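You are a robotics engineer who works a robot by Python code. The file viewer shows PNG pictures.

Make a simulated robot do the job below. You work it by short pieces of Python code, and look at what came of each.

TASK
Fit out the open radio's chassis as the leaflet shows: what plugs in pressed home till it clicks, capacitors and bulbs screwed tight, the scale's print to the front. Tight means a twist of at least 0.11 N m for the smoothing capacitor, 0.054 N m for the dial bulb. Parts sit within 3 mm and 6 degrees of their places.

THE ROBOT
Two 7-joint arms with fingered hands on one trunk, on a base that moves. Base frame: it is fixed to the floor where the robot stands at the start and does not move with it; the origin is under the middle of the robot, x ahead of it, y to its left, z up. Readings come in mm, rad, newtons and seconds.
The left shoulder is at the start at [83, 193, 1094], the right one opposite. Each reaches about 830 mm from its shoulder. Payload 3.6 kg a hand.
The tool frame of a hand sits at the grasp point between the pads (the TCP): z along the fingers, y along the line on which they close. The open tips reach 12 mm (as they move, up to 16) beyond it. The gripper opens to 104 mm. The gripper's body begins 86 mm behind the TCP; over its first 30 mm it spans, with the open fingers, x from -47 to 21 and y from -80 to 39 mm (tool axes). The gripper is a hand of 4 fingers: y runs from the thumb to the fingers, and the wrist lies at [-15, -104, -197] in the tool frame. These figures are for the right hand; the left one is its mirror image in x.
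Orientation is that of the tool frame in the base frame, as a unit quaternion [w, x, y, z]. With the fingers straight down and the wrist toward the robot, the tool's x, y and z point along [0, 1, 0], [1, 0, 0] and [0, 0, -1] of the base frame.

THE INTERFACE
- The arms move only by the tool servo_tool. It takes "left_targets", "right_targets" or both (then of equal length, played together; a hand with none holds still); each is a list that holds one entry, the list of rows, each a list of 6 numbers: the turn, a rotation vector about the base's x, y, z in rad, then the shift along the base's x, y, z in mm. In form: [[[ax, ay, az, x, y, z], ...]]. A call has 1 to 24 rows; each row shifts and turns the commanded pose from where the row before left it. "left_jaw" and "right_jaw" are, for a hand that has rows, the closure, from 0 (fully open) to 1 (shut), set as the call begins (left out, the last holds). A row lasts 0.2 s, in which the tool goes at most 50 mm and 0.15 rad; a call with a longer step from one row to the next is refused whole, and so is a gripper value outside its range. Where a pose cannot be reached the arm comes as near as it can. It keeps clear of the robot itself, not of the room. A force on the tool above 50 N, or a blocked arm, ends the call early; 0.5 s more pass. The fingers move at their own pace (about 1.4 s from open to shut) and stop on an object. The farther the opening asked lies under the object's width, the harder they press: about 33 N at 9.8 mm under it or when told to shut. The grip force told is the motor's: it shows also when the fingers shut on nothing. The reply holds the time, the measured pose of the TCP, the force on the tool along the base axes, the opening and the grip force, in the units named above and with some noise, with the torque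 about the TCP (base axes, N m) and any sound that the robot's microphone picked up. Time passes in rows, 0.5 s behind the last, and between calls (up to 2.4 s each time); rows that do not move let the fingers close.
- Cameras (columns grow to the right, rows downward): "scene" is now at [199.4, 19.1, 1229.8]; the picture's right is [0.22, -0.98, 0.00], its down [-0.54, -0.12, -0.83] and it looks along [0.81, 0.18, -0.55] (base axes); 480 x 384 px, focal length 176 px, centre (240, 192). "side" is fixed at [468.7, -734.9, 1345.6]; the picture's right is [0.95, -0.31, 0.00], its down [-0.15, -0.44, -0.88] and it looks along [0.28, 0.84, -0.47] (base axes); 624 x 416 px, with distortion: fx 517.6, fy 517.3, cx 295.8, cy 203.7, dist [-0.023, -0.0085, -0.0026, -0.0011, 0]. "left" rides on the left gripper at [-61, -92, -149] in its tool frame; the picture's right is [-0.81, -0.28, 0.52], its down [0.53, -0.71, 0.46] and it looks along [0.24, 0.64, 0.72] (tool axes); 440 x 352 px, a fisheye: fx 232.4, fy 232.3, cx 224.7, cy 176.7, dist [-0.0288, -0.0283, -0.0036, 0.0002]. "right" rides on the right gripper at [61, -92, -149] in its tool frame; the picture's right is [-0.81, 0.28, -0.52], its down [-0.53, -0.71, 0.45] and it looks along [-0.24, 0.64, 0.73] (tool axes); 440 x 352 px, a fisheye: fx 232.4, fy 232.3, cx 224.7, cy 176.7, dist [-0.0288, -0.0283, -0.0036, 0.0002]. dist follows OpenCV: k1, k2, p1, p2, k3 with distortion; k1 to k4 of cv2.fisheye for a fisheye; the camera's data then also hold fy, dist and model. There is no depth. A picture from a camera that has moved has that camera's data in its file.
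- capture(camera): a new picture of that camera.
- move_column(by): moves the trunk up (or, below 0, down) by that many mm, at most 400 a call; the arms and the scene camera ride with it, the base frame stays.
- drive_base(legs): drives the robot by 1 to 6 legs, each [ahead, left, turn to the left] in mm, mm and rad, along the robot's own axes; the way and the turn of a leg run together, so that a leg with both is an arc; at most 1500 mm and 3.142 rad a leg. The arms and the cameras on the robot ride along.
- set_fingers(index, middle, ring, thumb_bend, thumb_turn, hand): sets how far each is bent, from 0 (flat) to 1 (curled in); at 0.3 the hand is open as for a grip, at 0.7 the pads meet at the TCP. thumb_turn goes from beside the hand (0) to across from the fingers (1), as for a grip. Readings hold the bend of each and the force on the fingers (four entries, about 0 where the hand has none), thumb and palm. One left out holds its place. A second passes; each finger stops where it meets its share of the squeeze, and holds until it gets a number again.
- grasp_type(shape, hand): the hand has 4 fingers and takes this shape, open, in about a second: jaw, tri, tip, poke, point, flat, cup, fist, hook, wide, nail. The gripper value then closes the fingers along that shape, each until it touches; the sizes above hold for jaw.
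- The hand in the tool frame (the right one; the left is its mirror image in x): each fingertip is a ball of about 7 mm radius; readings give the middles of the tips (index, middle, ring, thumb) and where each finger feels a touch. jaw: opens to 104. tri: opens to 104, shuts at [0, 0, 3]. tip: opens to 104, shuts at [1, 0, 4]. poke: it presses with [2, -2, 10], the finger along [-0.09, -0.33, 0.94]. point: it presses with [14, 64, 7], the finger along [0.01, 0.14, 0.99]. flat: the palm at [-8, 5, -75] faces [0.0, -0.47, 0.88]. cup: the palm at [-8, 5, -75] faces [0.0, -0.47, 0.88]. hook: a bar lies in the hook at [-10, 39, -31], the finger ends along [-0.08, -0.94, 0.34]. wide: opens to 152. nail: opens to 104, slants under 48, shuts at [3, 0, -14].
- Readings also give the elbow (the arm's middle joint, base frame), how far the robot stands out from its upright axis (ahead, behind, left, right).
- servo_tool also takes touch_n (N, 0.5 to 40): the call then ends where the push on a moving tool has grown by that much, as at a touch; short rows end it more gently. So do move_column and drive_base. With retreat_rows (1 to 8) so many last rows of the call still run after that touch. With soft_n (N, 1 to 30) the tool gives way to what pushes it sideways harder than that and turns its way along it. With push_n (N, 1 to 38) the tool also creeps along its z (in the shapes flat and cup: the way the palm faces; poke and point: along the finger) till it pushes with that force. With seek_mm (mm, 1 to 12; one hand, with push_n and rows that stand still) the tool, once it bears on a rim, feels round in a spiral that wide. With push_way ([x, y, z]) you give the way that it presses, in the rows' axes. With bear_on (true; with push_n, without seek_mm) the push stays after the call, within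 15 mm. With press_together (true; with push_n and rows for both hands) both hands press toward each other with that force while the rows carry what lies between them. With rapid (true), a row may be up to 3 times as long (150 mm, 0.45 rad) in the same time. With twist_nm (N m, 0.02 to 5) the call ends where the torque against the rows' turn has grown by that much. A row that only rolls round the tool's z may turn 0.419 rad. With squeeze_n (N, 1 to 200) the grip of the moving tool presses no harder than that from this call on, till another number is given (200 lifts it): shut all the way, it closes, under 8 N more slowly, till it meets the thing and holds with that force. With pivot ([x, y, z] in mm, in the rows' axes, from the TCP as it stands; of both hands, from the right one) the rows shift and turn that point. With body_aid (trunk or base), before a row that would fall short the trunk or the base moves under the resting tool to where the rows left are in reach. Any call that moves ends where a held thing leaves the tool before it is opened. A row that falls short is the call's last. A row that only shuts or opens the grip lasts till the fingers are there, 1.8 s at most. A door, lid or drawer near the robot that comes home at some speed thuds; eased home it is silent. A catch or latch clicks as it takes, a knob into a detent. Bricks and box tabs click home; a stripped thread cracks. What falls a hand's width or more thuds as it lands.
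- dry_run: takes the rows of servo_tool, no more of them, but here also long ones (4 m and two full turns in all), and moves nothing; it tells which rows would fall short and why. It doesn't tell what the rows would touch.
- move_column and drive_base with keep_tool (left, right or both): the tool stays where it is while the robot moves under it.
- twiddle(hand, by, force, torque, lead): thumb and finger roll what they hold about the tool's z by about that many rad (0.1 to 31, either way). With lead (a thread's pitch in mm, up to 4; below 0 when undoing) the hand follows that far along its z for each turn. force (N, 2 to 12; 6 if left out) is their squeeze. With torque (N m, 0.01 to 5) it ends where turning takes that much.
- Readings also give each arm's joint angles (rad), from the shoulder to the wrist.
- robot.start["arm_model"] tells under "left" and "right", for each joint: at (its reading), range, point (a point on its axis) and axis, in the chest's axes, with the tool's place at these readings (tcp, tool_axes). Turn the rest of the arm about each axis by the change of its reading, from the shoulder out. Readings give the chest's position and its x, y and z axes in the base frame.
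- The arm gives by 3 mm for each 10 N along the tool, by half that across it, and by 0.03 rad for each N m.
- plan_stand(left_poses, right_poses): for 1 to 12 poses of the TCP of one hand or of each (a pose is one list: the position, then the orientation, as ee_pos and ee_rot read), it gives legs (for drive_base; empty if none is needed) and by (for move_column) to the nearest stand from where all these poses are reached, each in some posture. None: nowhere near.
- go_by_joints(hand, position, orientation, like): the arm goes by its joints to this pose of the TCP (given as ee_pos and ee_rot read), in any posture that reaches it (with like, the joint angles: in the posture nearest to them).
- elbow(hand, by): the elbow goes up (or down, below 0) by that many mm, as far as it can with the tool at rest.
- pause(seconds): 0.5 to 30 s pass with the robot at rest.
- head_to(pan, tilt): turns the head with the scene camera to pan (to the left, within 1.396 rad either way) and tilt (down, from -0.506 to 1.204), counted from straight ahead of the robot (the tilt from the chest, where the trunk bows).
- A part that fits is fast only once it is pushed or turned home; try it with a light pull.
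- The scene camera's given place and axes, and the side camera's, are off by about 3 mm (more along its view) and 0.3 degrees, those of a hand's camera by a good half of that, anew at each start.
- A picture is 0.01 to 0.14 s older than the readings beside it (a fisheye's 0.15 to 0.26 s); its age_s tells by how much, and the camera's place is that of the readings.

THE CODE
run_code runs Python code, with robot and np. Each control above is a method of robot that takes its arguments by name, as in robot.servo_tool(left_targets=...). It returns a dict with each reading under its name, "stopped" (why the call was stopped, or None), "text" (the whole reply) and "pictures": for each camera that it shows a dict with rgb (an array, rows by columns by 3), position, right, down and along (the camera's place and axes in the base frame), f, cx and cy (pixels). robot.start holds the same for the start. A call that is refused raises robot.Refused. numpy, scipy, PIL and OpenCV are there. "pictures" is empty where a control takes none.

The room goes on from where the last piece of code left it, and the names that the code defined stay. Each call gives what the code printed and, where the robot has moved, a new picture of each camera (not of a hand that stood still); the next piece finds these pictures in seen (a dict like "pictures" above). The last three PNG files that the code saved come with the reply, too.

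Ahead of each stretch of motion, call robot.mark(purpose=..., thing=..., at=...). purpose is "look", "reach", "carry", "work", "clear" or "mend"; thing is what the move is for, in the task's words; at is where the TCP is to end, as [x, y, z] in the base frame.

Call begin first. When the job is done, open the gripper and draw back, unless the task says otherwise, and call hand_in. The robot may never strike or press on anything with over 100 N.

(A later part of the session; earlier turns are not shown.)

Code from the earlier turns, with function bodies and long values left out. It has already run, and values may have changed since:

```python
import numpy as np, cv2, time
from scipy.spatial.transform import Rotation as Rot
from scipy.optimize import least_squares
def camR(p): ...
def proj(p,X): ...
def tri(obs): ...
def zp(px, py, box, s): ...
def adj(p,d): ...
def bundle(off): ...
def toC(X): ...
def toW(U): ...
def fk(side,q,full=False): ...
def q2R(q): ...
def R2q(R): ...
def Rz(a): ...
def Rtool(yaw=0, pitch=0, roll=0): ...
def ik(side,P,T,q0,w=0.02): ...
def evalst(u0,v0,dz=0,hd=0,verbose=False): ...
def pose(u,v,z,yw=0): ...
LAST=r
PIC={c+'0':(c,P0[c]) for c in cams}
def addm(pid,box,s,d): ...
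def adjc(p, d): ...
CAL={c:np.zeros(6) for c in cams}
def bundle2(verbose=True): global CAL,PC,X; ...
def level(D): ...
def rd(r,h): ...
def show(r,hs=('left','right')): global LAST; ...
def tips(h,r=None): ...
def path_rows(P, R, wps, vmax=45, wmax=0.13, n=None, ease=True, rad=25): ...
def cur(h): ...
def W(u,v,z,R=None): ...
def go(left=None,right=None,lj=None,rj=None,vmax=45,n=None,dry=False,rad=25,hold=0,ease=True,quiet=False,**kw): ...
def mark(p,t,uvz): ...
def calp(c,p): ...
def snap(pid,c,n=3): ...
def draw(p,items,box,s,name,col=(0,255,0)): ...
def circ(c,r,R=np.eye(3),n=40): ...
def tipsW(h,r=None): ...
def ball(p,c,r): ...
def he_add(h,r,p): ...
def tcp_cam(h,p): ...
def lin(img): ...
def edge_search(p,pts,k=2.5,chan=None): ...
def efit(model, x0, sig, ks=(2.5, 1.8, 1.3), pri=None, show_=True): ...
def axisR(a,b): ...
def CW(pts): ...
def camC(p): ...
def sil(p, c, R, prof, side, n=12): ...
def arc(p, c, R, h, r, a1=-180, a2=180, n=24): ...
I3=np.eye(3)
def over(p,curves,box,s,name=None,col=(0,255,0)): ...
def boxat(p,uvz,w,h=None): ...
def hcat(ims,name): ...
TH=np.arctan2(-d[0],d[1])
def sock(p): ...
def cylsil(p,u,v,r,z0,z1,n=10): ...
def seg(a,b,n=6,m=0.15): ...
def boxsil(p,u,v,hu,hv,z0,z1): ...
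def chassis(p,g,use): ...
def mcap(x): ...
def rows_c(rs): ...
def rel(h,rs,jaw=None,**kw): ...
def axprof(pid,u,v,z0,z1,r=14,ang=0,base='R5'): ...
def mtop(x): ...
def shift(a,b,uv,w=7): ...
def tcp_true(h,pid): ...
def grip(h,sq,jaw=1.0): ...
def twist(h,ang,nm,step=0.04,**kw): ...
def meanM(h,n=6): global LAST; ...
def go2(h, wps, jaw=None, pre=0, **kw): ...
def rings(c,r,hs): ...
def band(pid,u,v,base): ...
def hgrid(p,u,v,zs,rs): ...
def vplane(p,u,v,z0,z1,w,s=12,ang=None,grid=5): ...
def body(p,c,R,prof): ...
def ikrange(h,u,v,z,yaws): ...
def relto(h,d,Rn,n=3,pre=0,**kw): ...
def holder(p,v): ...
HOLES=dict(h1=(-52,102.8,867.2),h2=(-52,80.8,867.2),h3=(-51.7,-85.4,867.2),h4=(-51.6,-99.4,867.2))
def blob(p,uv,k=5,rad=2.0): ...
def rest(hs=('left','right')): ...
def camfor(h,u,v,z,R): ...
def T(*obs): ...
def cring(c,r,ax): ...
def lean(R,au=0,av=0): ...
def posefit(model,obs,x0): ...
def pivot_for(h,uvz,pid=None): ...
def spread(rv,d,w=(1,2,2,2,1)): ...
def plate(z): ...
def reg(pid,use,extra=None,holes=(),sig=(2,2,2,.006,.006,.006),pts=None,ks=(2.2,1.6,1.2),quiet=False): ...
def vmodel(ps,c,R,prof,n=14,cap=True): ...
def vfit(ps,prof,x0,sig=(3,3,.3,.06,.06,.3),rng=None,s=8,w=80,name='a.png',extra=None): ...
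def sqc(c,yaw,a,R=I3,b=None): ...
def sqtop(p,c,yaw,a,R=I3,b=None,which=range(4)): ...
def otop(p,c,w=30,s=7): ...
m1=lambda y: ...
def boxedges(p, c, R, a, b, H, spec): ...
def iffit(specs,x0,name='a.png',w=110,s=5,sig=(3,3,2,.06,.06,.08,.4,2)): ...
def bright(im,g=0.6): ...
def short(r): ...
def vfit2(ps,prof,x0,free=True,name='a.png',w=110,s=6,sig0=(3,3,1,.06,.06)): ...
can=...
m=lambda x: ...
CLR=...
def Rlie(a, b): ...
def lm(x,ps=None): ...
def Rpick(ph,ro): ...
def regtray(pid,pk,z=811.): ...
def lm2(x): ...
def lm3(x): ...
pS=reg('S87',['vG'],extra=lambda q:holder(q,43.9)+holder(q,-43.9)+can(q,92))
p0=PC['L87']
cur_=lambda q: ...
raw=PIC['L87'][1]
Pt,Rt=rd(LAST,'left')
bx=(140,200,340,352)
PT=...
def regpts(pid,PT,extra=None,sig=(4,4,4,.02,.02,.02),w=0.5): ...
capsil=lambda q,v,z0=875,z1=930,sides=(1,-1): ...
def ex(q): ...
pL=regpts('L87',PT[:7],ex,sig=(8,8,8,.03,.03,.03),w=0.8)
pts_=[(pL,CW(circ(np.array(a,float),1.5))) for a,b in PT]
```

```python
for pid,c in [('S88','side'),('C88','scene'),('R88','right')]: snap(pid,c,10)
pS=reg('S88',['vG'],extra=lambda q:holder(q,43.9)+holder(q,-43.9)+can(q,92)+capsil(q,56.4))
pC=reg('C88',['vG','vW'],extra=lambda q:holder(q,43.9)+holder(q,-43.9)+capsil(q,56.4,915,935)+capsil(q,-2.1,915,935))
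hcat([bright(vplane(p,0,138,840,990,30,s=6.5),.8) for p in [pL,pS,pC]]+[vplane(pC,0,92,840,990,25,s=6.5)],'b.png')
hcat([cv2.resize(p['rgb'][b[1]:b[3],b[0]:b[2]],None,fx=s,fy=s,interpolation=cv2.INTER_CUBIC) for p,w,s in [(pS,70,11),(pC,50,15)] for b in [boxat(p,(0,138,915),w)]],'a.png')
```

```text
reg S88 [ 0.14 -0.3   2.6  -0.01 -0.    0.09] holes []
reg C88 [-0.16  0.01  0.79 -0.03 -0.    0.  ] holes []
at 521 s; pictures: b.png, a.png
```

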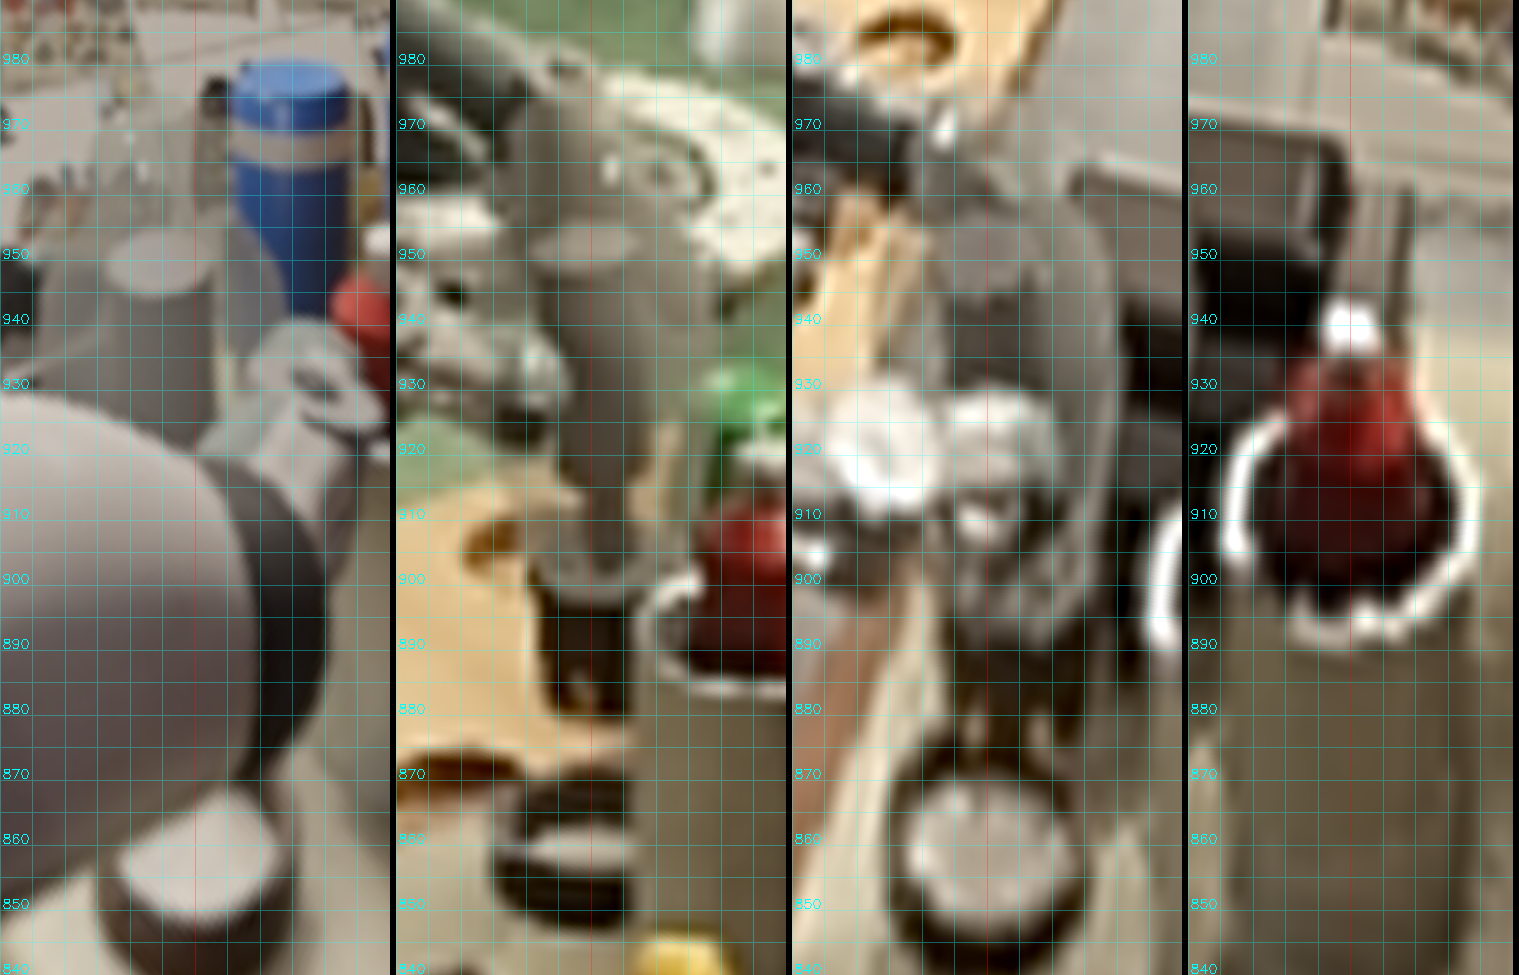

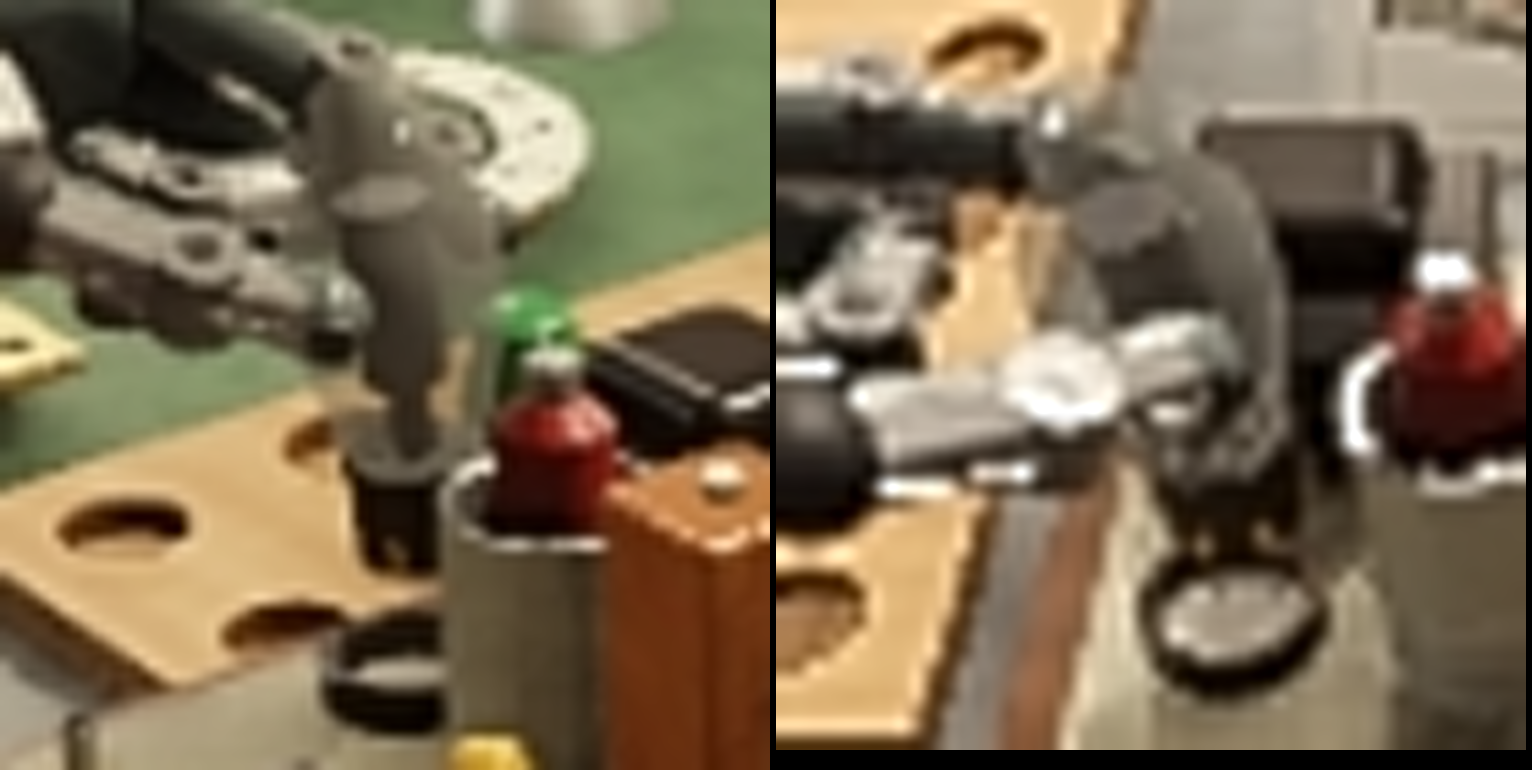

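```python
piv=[float(a) for a in Rz(TH)@np.array([3,-6.7,-53.])]
rv=np.radians([3.8,2.6,0])
r=rel('left',[tuple(rv/3)+(-2,-0.1,-3),tuple(rv/3)+(-2,-0.1,-5),tuple(rv/3)+(-1.9,-0.1,-5),(0,0,-3),(0,0,0),(0,0,0)],pivot=piv); tips('left')
def reglike(pid,prev,extra,holes=('h1','h2')):
    # start from the correction that an earlier picture needed
    a=adjc(PIC[prev][1],CAL[PIC[prev][0]]); b=PC[prev]; Ra=camR(a)
    x0=np.r_[Ra@(b['position']-a['position']),Rot.from_matrix(camR(b)@Ra.T).as_rotvec()]
    p=adjc(PIC[pid][1],CAL[PIC[pid][0]]); edge_search(p,CW([[0,0,860],[1,1,860]])); q=adjc(p,x0); HP=[]
    for h in holes:
        Xh=toW(HOLES[h]); bb=blob(q,proj(q,Xh)[0],5,2.3*q['f']/np.linalg.norm(Xh-q['position'])); HP.append((Xh,bb))
    hp=lambda x:np.concatenate([(proj(adjc(p,x),A)[0]-B)/0.25 for A,B in HP])
    sig=np.array([2,2,2,.004,.004,.004]); x1=x0+least_squares(lambda y:np.r_[hp(x0+y*sig),y*2],np.zeros(6)).x*sig
    x=efit(lambda x:extra(adjc(p,x)),x1,sig,show_=False,pri=hp,ks=(2.2,1.6,1.2)); PC[pid]=adjc(p,x)
    print('reg',pid,(x*[1,1,1,57,57,57]).round(2),'holes',(np.linalg.norm(hp(x).reshape(-1,2),axis=1)*.25).round(1)); return PC[pid]
for pid,c in [('L89','left'),('S89','side'),('C89','scene')]: snap(pid,c,8)
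pL=reglike('L89','L87',ex); print(tcp_true('left','L89'))
pS=reg('S89',['vG'],extra=lambda q:holder(q,43.9)+holder(q,-43.9)+can(q,92)+capsil(q,56.4))
pC=reg('C89',['vG'],extra=lambda q:holder(q,43.9)+holder(q,-43.9)+capsil(q,56.4,915,935)+capsil(q,-2.1,915,935))
hcat([bright(vplane(p,0,138,835,970,28,s=7.5),.7) for p in [pL,pS,pC]],'b.png')
```

```text
t 522.5 stopped: None left joints allow a turn about the tool's z of: [6.283, -2.793]
  l uvz [ -3.7 136.2 924.8] rot [-71.  -11.9  18.1] F [-0.2 -0.8 -0.9] M [ 0.002  0.032 -0.03 ] w 27.4 g 13.7 ff [12.8, 0.0, 0.0, 0.0, 12.8, 0.0]
   meanF [ 0.05 -0.07 -0.86]
  tips [[-0.3, 20.1, 4.5], [8.5, -2.6, -57.9], [25.2, -4.4, -66.6], [-2.4, -23.9, 3.1]] bend [0.59, 1.0, 1.0, 0.58, 1.0] q [0.705, 1.107, -0.469, 2.398, 0.26, -0.555, 2.183] elbow [-359.  494.  949.]
Traceback (most recent call last):
  File "code176", line 16, in <module>
    pL=reglike('L89','L87',ex); print(tcp_true('left','L89'))
  File "code176", line 12, in reglike
    sig=np.array([2,2,2,.004,.004,.004]); x1=x0+least_squares(lambda y:np.r_[hp(x0+y*sig),y*2],np.zeros(6)).x*sig
                                                ~~~~~~~~~~~~~^^^^^^^^^^^^^^^^^^^^^^^^^^^^^^^^^^^^^^^^^^^^^^
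ValueError: Residuals are not finite in the initial point.
at 523 s; pictures: scene, left, side
```

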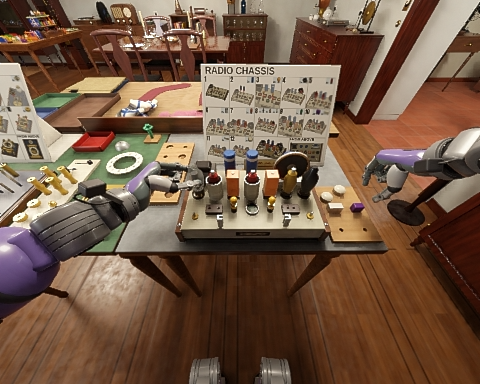

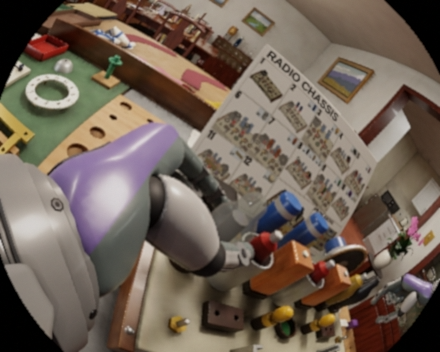

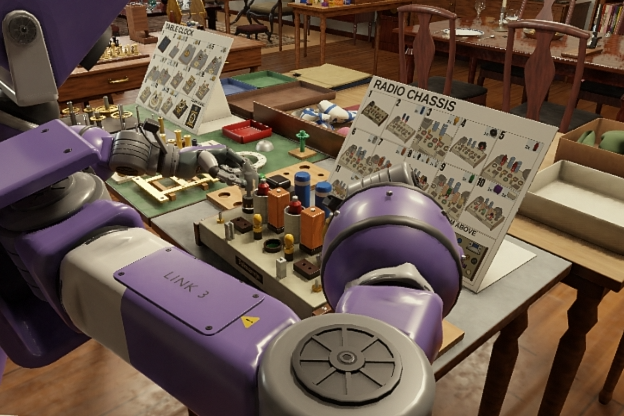

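```python
def reglike(pid,prev,extra,holes=('h1','h2')):
    a=adjc(PIC[prev][1],CAL[PIC[prev][0]]); b=PC[prev]; Ra=camR(a)
    x0=np.r_[Ra@(b['position']-a['position']),Rot.from_matrix(camR(b)@Ra.T).as_rotvec()]
    p=adjc(PIC[pid][1],CAL[PIC[pid][0]]); edge_search(p,CW([[0,0,860],[1,1,860]])); q=adjc(p,x0); HP=[]
    g=cv2.GaussianBlur(p['rgb'].astype(np.float32).sum(2),(0,0),1.0)
    for h in holes:
        Xh=toW(HOLES[h]); c=proj(q,Xh)[0].round().astype(int); w=g[c[1]-4:c[1]+5,c[0]-4:c[0]+5]
        j,i=np.unravel_index(w.argmin(),w.shape); c=c+[i-4,j-4]; w=g[c[1]-2:c[1]+3,c[0]-2:c[0]+3]; w=np.clip(np.median(w)-w,0,None)
        yy,xx=np.mgrid[-2:3,-2:3]; HP.append((Xh,c+np.array([(w*xx).sum(),(w*yy).sum()])/w.sum()))
    hp=lambda x:np.concatenate([(proj(adjc(p,x),A)[0]-B)/0.3 for A,B in HP])
    sig=np.array([2,2,2,.004,.004,.004]); x1=x0+least_squares(lambda y:np.r_[hp(x0+y*sig),y*2],np.zeros(6)).x*sig
    x=efit(lambda x:extra(adjc(p,x)),x1,sig,show_=False,pri=hp,ks=(2.2,1.6,1.2)); PC[pid]=adjc(p,x)
    print('reg',pid,(x*[1,1,1,57,57,57]).round(2),'holes',(np.linalg.norm(hp(x).reshape(-1,2),axis=1)*.3).round(1)); return PC[pid]
ex2=lambda q:[c for i,c in enumerate(ex(q)) if i!=7]
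pL=reglike('L89','L87',ex2); print(tcp_true('left','L89'))
pS=reg('S89',['vG'],extra=lambda q:holder(q,43.9)+holder(q,-43.9)+can(q,92)+capsil(q,56.4))
pC=reg('C89',['vG'],extra=lambda q:holder(q,43.9)+holder(q,-43.9)+capsil(q,56.4,915,935)+capsil(q,-2.1,915,935))
hcat([bright(vplane(p,0,138,835,970,28,s=7.5),.7) for p in [pL,pS,pC]],'b.png')
hcat([over(pL,ex2(pL),(140,180,340,352),5)],'a.png')
```

```text
reg L89 [-4.66  1.31  2.39 -0.25 -0.5   0.15] holes [1.7 7.2]
(array([ -1.99 , 136.558, 921.344]), array([-71.543, -12.161,  17.965]))
reg S89 [ 0.17 -0.32  2.64 -0.01 -0.    0.15] holes []
reg C89 [-0.12 -0.05  0.51 -0.01  0.01  0.02] holes []
at 523 s; pictures: b.png, a.png
```

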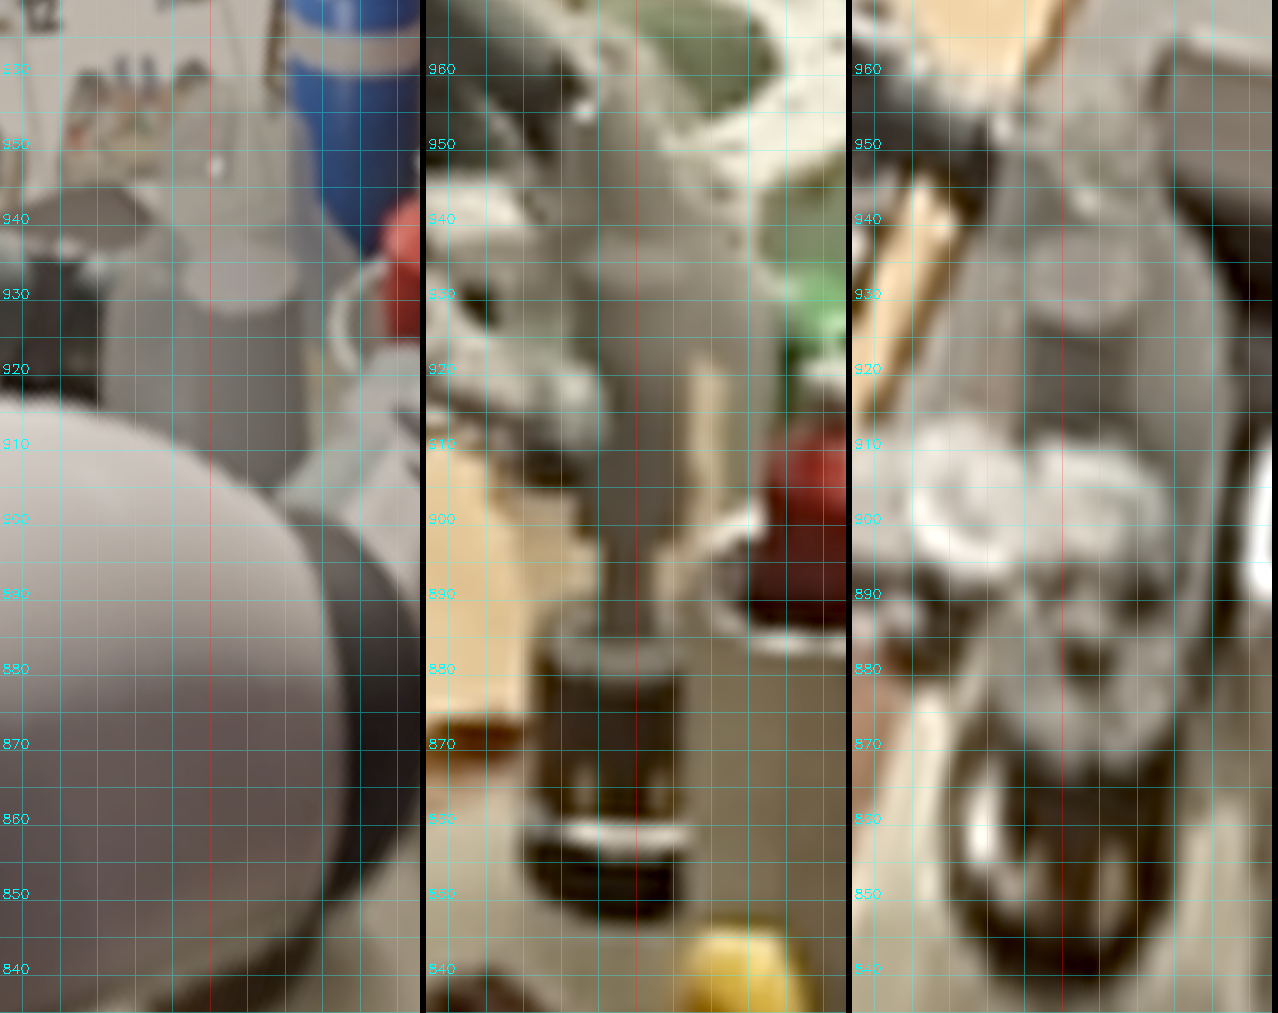

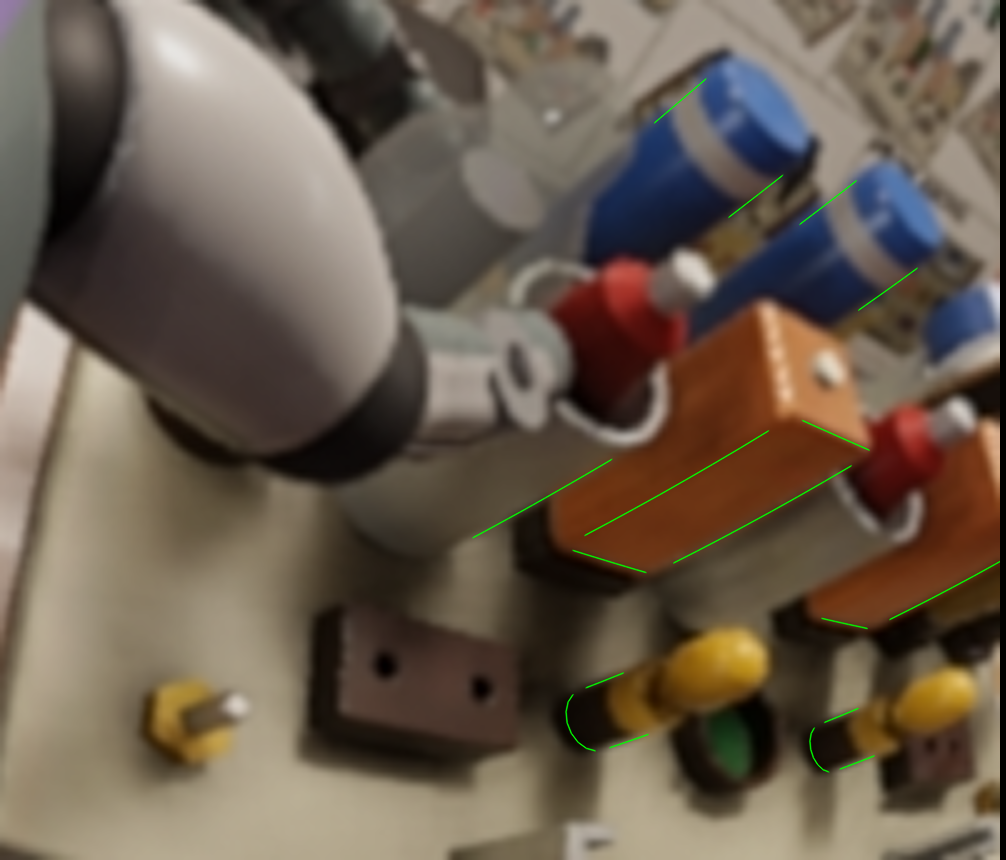

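```python
bx=(140,180,340,352)
PT2=[(HOLES['h1'],zp(385,665,bx,5)),(HOLES['h2'],zp(481,688,bx,5)),((0,92,938),zp(693,270,bx,5)),((0,0,938),zp(959,413,bx,5)),((0,46,933.5),zp(829,368,bx,5)),((-70,135.6,874.5),zp(235,705,bx,5)),((64.4,56.4,941),zp(772,105,bx,5)),((64.4,-2.1,941),zp(912,205,bx,5))]
pL=regpts('L89',PT2,ex2,sig=(8,8,8,.03,.03,.03),w=0.6); print(tcp_true('left','L89'))
def vm(x):
    R=axisR(x[3],x[4]); o=[]
    for s in (1,-1): o.append((pL,sil(pL,x[:3],R,[(48,7.6),(60,7.6)],s,8))); o.append((pS,sil(pS,x[:3],R,[(30,7.6),(38,7.6)],s,5))); o.append((pS,sil(pS,x[:3],R,[(21,3.6),(27,3.6)],s,4)))
    o.append((pL,arc(pL,x[:3],R,64,7.6,-180,180,16))); o.append((pS,sil(pS,x[:3],R,[(5,12.4),(15,12.4)],-1,6))); o.append((pS,arc(pS,x[:3],R,0,12.4,-40,40,6)))
    o.append((pL,sil(pL,x[:3],R,[(50,18.7),(56,19),(61,18.6)],-1,6))); o.append((pC,sil(pC,x[:3],R,CLR[3:9],1,10))); o.append((pC,arc(pC,x[:3],R,64,7.6,-80,80,8)))
    return o
x=efit(vm,[-1.5,136.5,869,0,0],[3,3,3,.05,.05]); print(np.degrees(x[3:]))
hcat([bright(vplane(p,0,138,835,970,28,s=7.5),.7) for p in [pL]]+[over(p,vm(x),boxat(p,(0,138,905),w),s) for p,w,s in [(pL,100,5),(pS,60,8),(pC,50,9)]],'b.png')
```

```text
reg L89 [-0.25 -2.5   5.43  0.77  0.05  0.23] res [0.9 0.8 1.3 1.8 1.3 1.6 0.9 0.5]
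(array([  0.333, 133.847, 922.276]), array([-71.106, -11.087,  18.408]))
fit [ -6.53 133.78 869.56   0.11   0.02] sd [1.25 1.83 0.73 0.02 0.03] medres 0.1751219045720266
[6.51  1.215]
at 523 s; pictures: b.png
```

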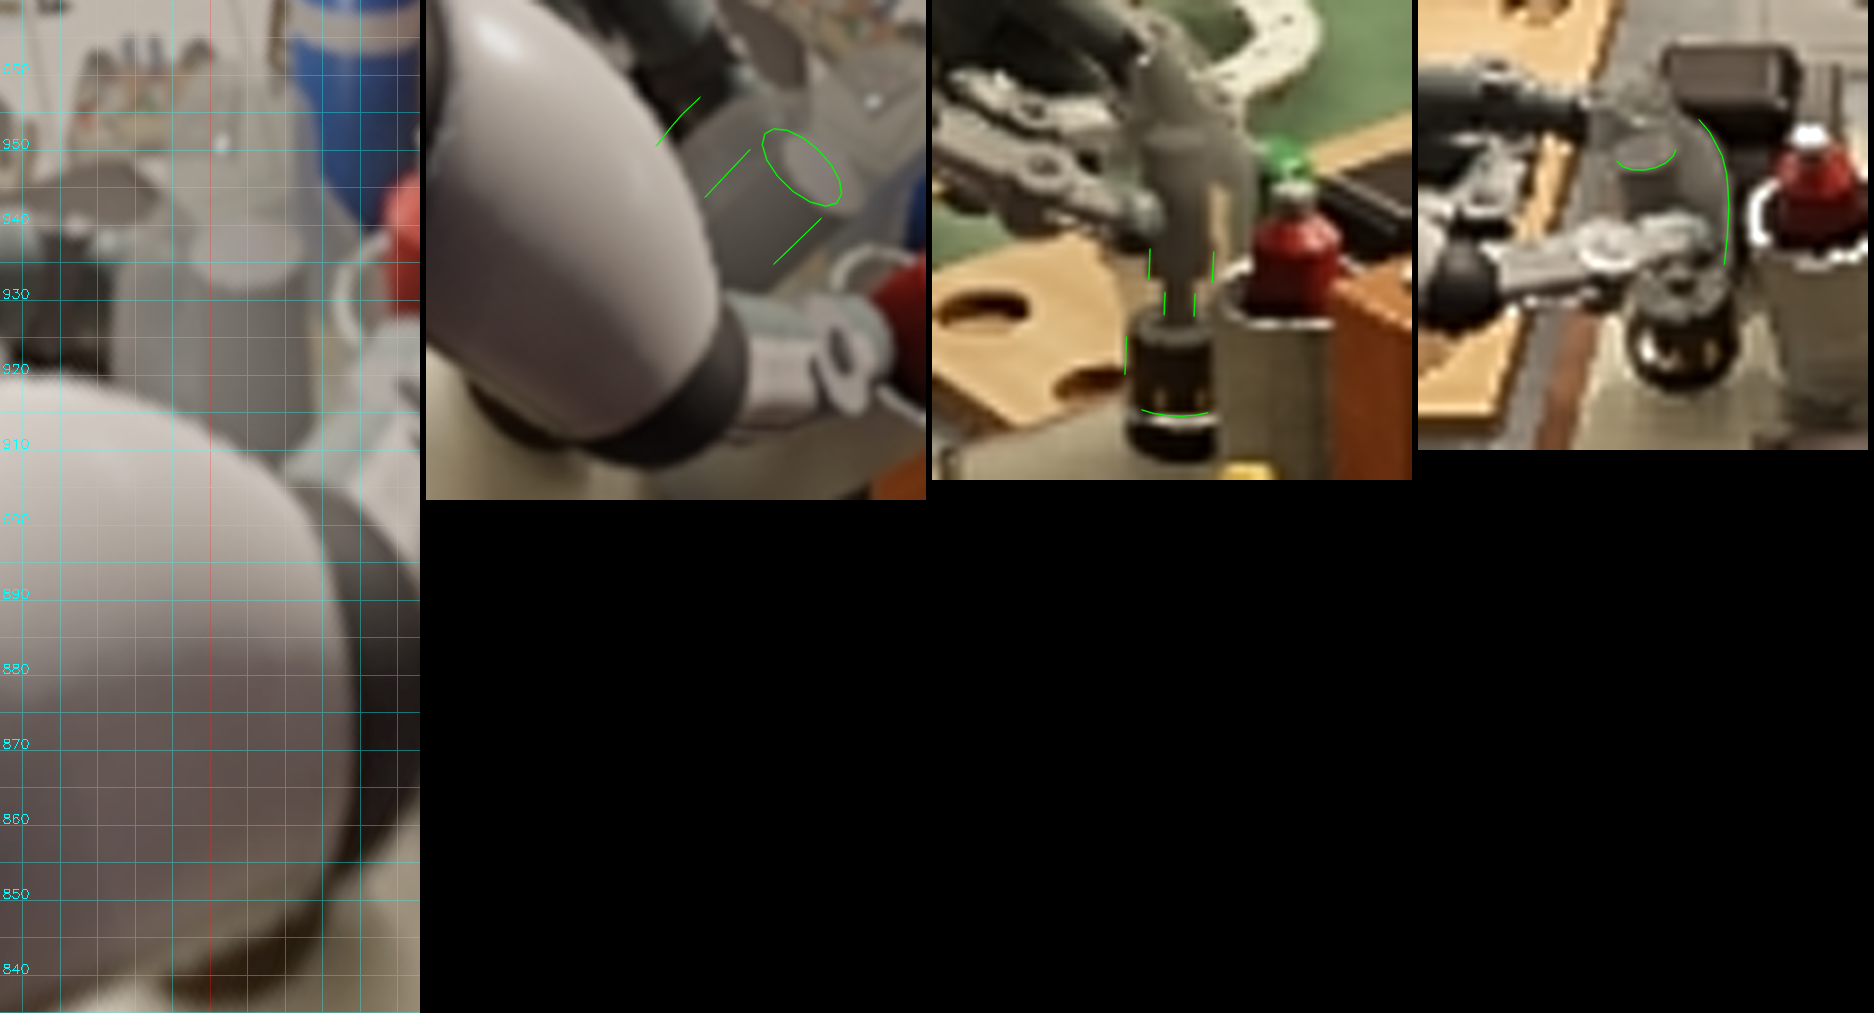

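```python
piv=[float(a) for a in Rz(TH)@np.array([-3,-2,-53.])]
rv=np.radians([0,-2.0,0])
r=rel('left',[tuple(rv/2)+(2.5,2.0,-1),tuple(rv/2)+(2.5,2.0,-1),(0,0,0),(0,0,0),(0,0,0)],pivot=piv); tips('left')
for pid,c in [('L90','left'),('S90','side'),('C90','scene')]: snap(pid,c,8)
pL=reg('L90',[],holes=['h1','h2'],extra=ex2,ks=(3,2,1.3)); print(tcp_true('left','L90'))
pS=reg('S90',['vG'],extra=lambda q:holder(q,43.9)+holder(q,-43.9)+can(q,92)+capsil(q,56.4))
pC=reg('C90',['vG'],extra=lambda q:holder(q,43.9)+holder(q,-43.9)+capsil(q,56.4,915,935)+capsil(q,-2.1,915,935))
hcat([bright(vplane(p,0,138,835,970,28,s=7.5),.7) for p in [pL,pS,pC]],'b.png')
hcat([over(pL,ex2(pL)+[(pL,CW(circ(np.array(HOLES[h]),2.3))) for h in HOLES],(140,180,340,352),4)],'a.png')
```

```text
t 523.6 stopped: None left joints allow a turn about the tool's z of: [6.283, -1.92]
  l uvz [ -0.4 139.2 924. ] rot [-71.3 -13.8  16.8] F [-0.4 -0.9 -0.8] M [-0.024  0.02   0.02 ] w 28.1 g 14.0 ff [13.1, 0.1, 0.0, 0.0, 13.4, 0.0]
   meanF [-0.17 -0.14 -0.26]
  tips [[0.2, 20.6, 4.6], [8.5, -2.6, -57.9], [25.2, -4.4, -66.6], [-0.8, -23.2, 2.9]] bend [0.59, 1.0, 1.0, 0.57, 1.0] q [0.67, 1.094, -0.447, 2.381, 0.216, -0.511, 2.18] elbow [-362.  495.  946.]
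reg L90 [-0.88 -0.7   4.66  0.64  0.28  0.2 ] holes [0.7 0.6]
(array([  2.198, 137.994, 920.951]), array([-71.206, -13.011,  17.294]))
reg S90 [ 0.21 -0.34  1.86 -0.02  0.    0.2 ] holes []
reg C90 [-0.11 -0.03  0.7  -0.01  0.01  0.01] holes []
at 524 s; pictures: scene, left, side, b.png, a.png
```

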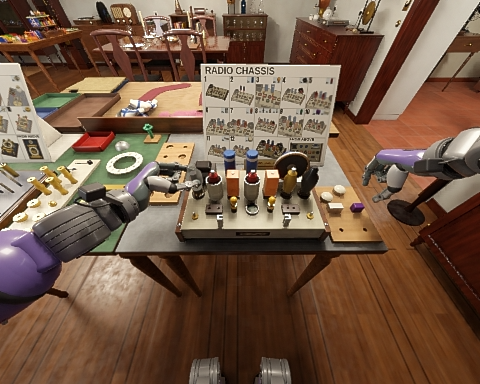

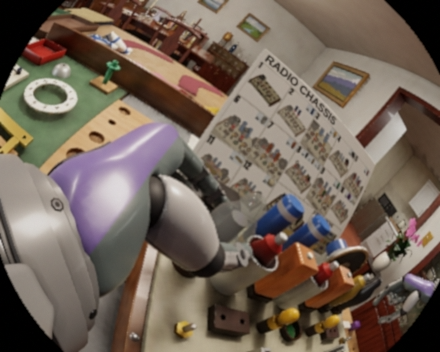

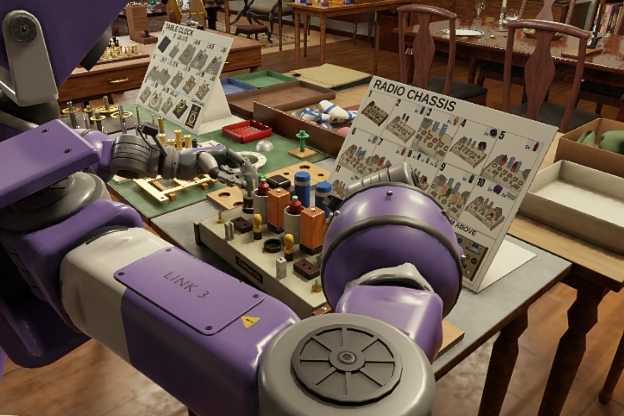

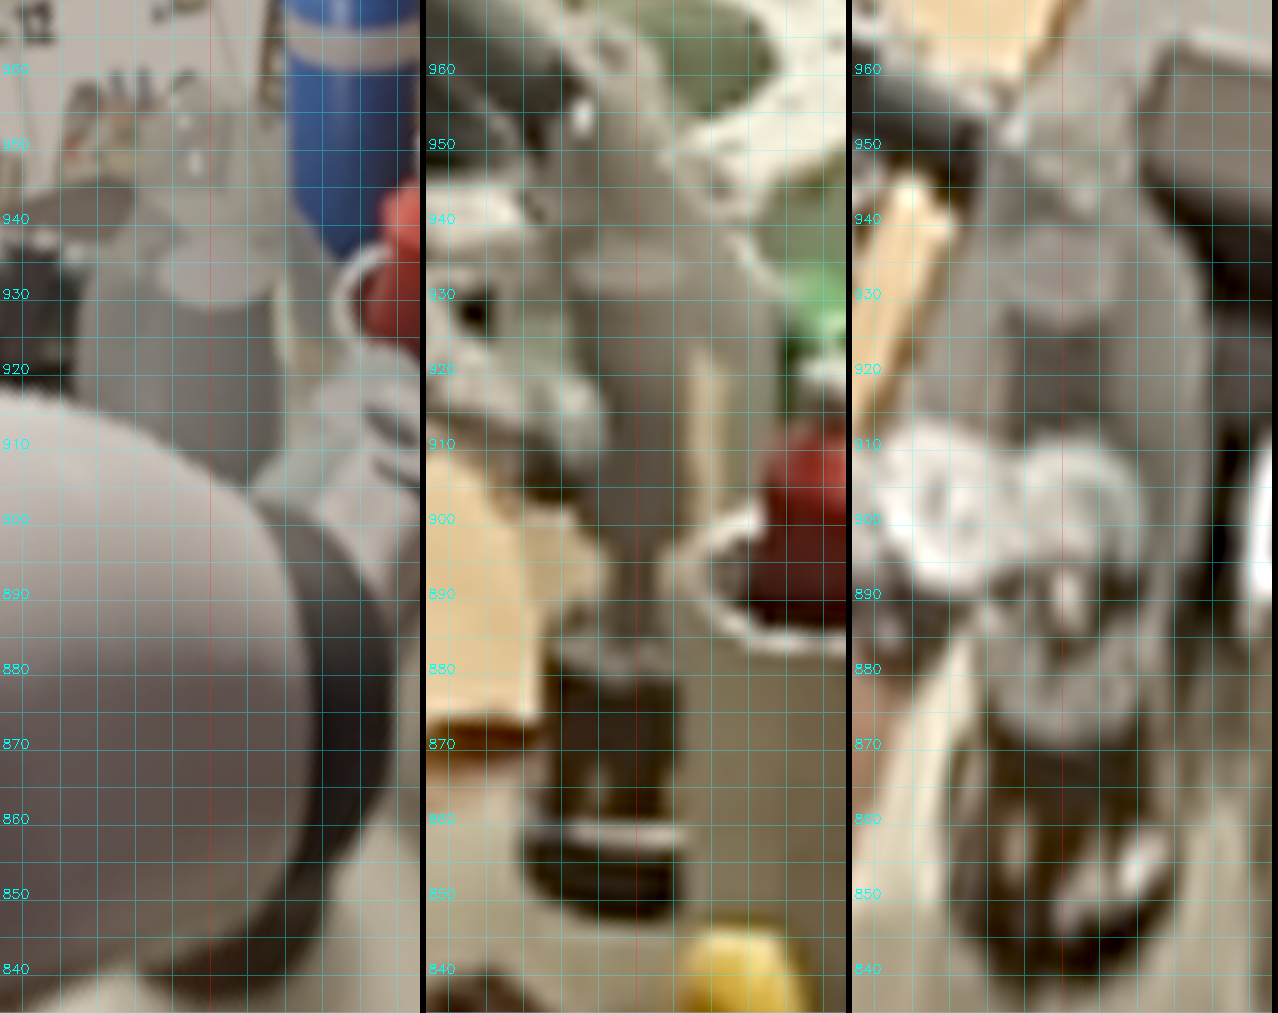

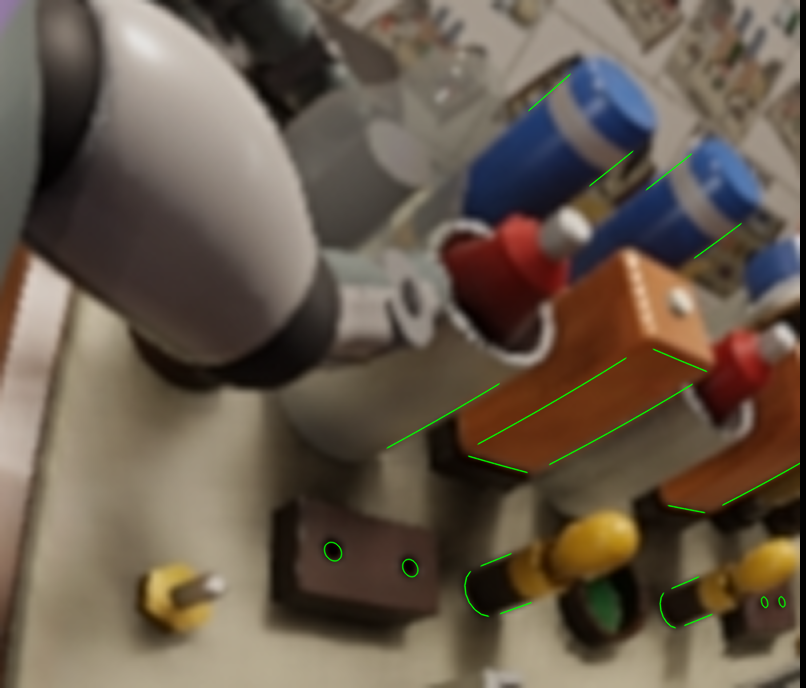

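```python
mark('work','clear valve',(0.4,140,912))
r=rel('left',[(0.8,0.8,-0.5)]+[(0,0,-1.8)]*10,touch_n=5,squeeze_n=18); tips('left'); print(r.get('left_touch'))
```

```text
t 525.4 stopped: stopped in row 6 (left hand): the force on the tool changed by as much as was asked; the commanded pose now lies on the row's line, as far along as the tool got left joints allow a turn about the tool's z of: [6.283, -1.92] | stopped in row 6 (left hand): the force on the tool changed by as much as was asked; the commanded pose now lies on the row's line, as far along as the tool got
  l uvz [  0.1 139.8 919.9] rot [-71.3 -13.8  16.8] F [-0.5 -0.1  2.2] M [-0.002 -0.032  0.   ] w 28.6 g 18.0 ff [17.5, 0.0, 0.0, 0.0, 17.4, 0.1]
  tips [[-4.0, 21.0, 4.3], [8.5, -2.6, -57.9], [25.2, -4.4, -66.6], [-0.8, -23.2, 2.9]] bend [0.59, 1.0, 1.0, 0.57, 1.0] q [0.66, 1.089, -0.445, 2.368, 0.211, -0.499, 2.173] elbow [-365.  494.  944.]
[[-2.8, 16.7, 2.3], None, None, [-1.0, -18.4, 2.0]]
at 525 s; pictures: scene, left, side
```

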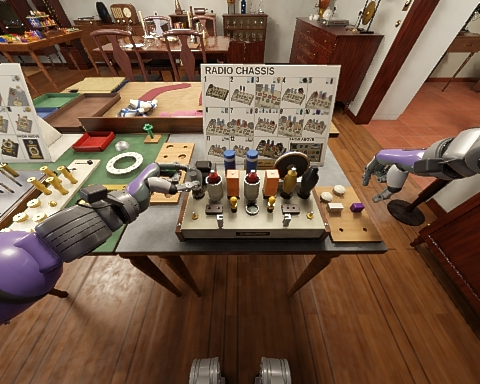

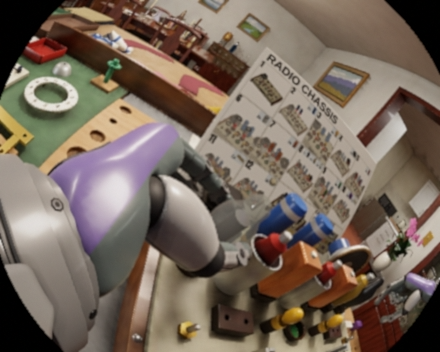

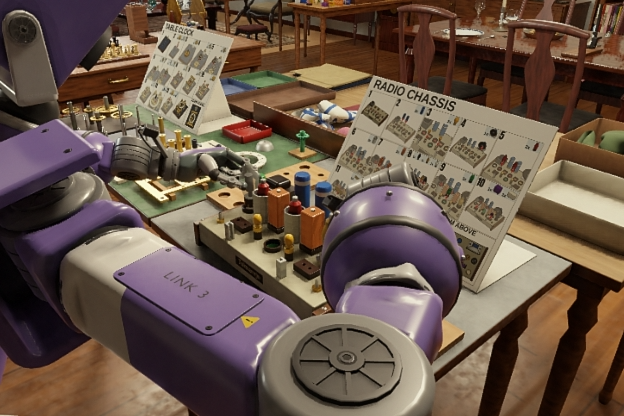

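```python
for pid,c in [('L91','left'),('S91','side'),('C91','scene')]: snap(pid,c,10)
pL=reg('L91',[],holes=['h1','h2'],extra=ex2,ks=(3,2,1.3)); print(tcp_true('left','L91'))
pS=reg('S91',['vG'],extra=lambda q:holder(q,43.9)+holder(q,-43.9)+can(q,92)+capsil(q,56.4))
pC=reg('C91',['vG'],extra=lambda q:holder(q,43.9)+holder(q,-43.9)+capsil(q,56.4,915,935)+capsil(q,-2.1,915,935))
hcat([bright(vplane(p,0,138,835,970,28,s=7.5),.6) for p in [pL,pS,pC]],'b.png')
hcat([bright(cv2.resize(PC[k]['rgb'][b[1]:b[3],b[0]:b[2]],None,fx=s,fy=s,interpolation=cv2.INTER_CUBIC),.5) for k,w,s in [('S90',24,18),('S91',24,18),('C90',20,21),('C91',20,21)] for b in [boxat(PC[k],(0,138,868),w)]],'a.png')
```

```text
reg L91 [-1.11 -0.57  5.14  0.8   0.31  0.28] holes [0.6 0.5]
(array([  3.337, 138.907, 916.592]), array([-71.232, -12.957,  17.399]))
reg S91 [ 0.16 -0.3   1.98 -0.02  0.    0.18] holes []
reg C91 [-0.1  -0.03  0.64 -0.01  0.01  0.  ] holes []
at 525 s; pictures: b.png, a.png
```

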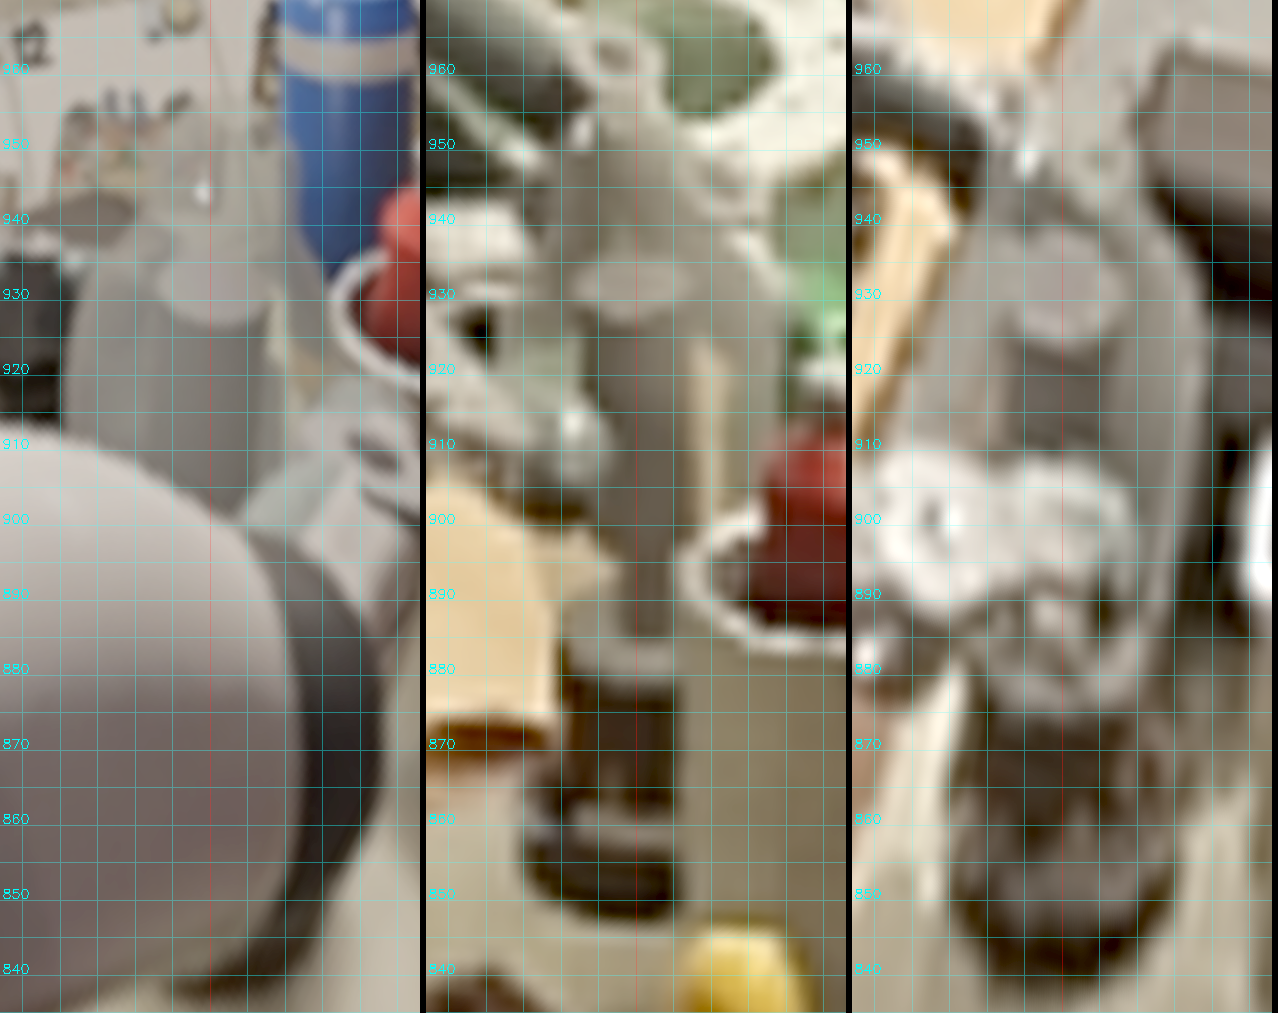

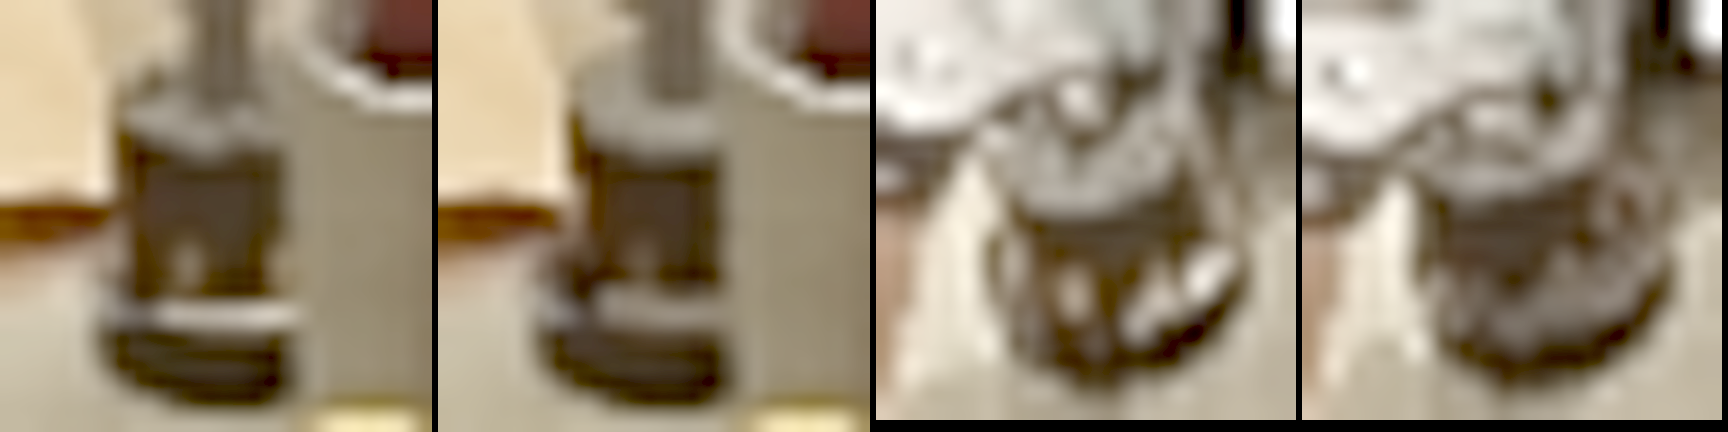

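```python
mark('mend','clear valve',(0,139.8,923))
r=rel('left',[(0,0,1.5),(0,0,1.5),(0,0,0),(0,0,0),(0,0,0)]); tips('left'); print(r.get('left_touch'))
def look3(n,z0=835,z1=970):
    global pL,pS,pC
    for pid,c in [('L%d'%n,'left'),('S%d'%n,'side'),('C%d'%n,'scene')]: snap(pid,c,10)
    pL=reg('L%d'%n,[],holes=['h1','h2'],extra=ex2,ks=(3,2,1.3)); print(tcp_true('left','L%d'%n))
    pS=reg('S%d'%n,['vG'],extra=lambda q:holder(q,43.9)+holder(q,-43.9)+can(q,92)+capsil(q,56.4))
    pC=reg('C%d'%n,['vG'],extra=lambda q:holder(q,43.9)+holder(q,-43.9)+capsil(q,56.4,915,935)+capsil(q,-2.1,915,935))
    hcat([bright(vplane(p,0,138,z0,z1,28,s=7.5),.6) for p in [pL,pS,pC]],'b.png')
look3(92)
```

```text
t 526.4 stopped: None left joints allow a turn about the tool's z of: [6.283, -1.92]
  l uvz [  1.1 139.9 923.3] rot [-71.3 -13.8  16.8] F [ 0.9 -0.6 -0.5] M [-0.011 -0.028  0.01 ] w 28.2 g 18.0 ff [17.1, 0.1, 0.0, 0.1, 17.2, 0.1]
   meanF [-0.19 -0.43 -0.5 ]
  tips [[-3.7, 19.9, 3.4], [8.5, -2.6, -57.9], [25.2, -4.4, -66.6], [-1.8, -22.6, 2.9]] bend [0.59, 1.0, 1.0, 0.57, 1.0] q [0.667, 1.094, -0.443, 2.374, 0.22, -0.506, 2.175] elbow [-364.  493.  947.]
[[-3.0, 17.5, 3.0], None, None, [-2.0, -18.3, 2.4]]
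reg L92 [-1.05 -0.08  3.77  0.47  0.22  0.24] holes [0.8 0.5]
(array([  3.306, 138.456, 918.83 ]), array([-71.276, -13.105,  17.248]))
reg S92 [ 0.14 -0.34  2.22 -0.02 -0.    0.18] holes []
reg C92 [-0.03 -0.01  0.65 -0.01  0.02  0.08] holes []
at 526 s; pictures: scene, side, b.png
```

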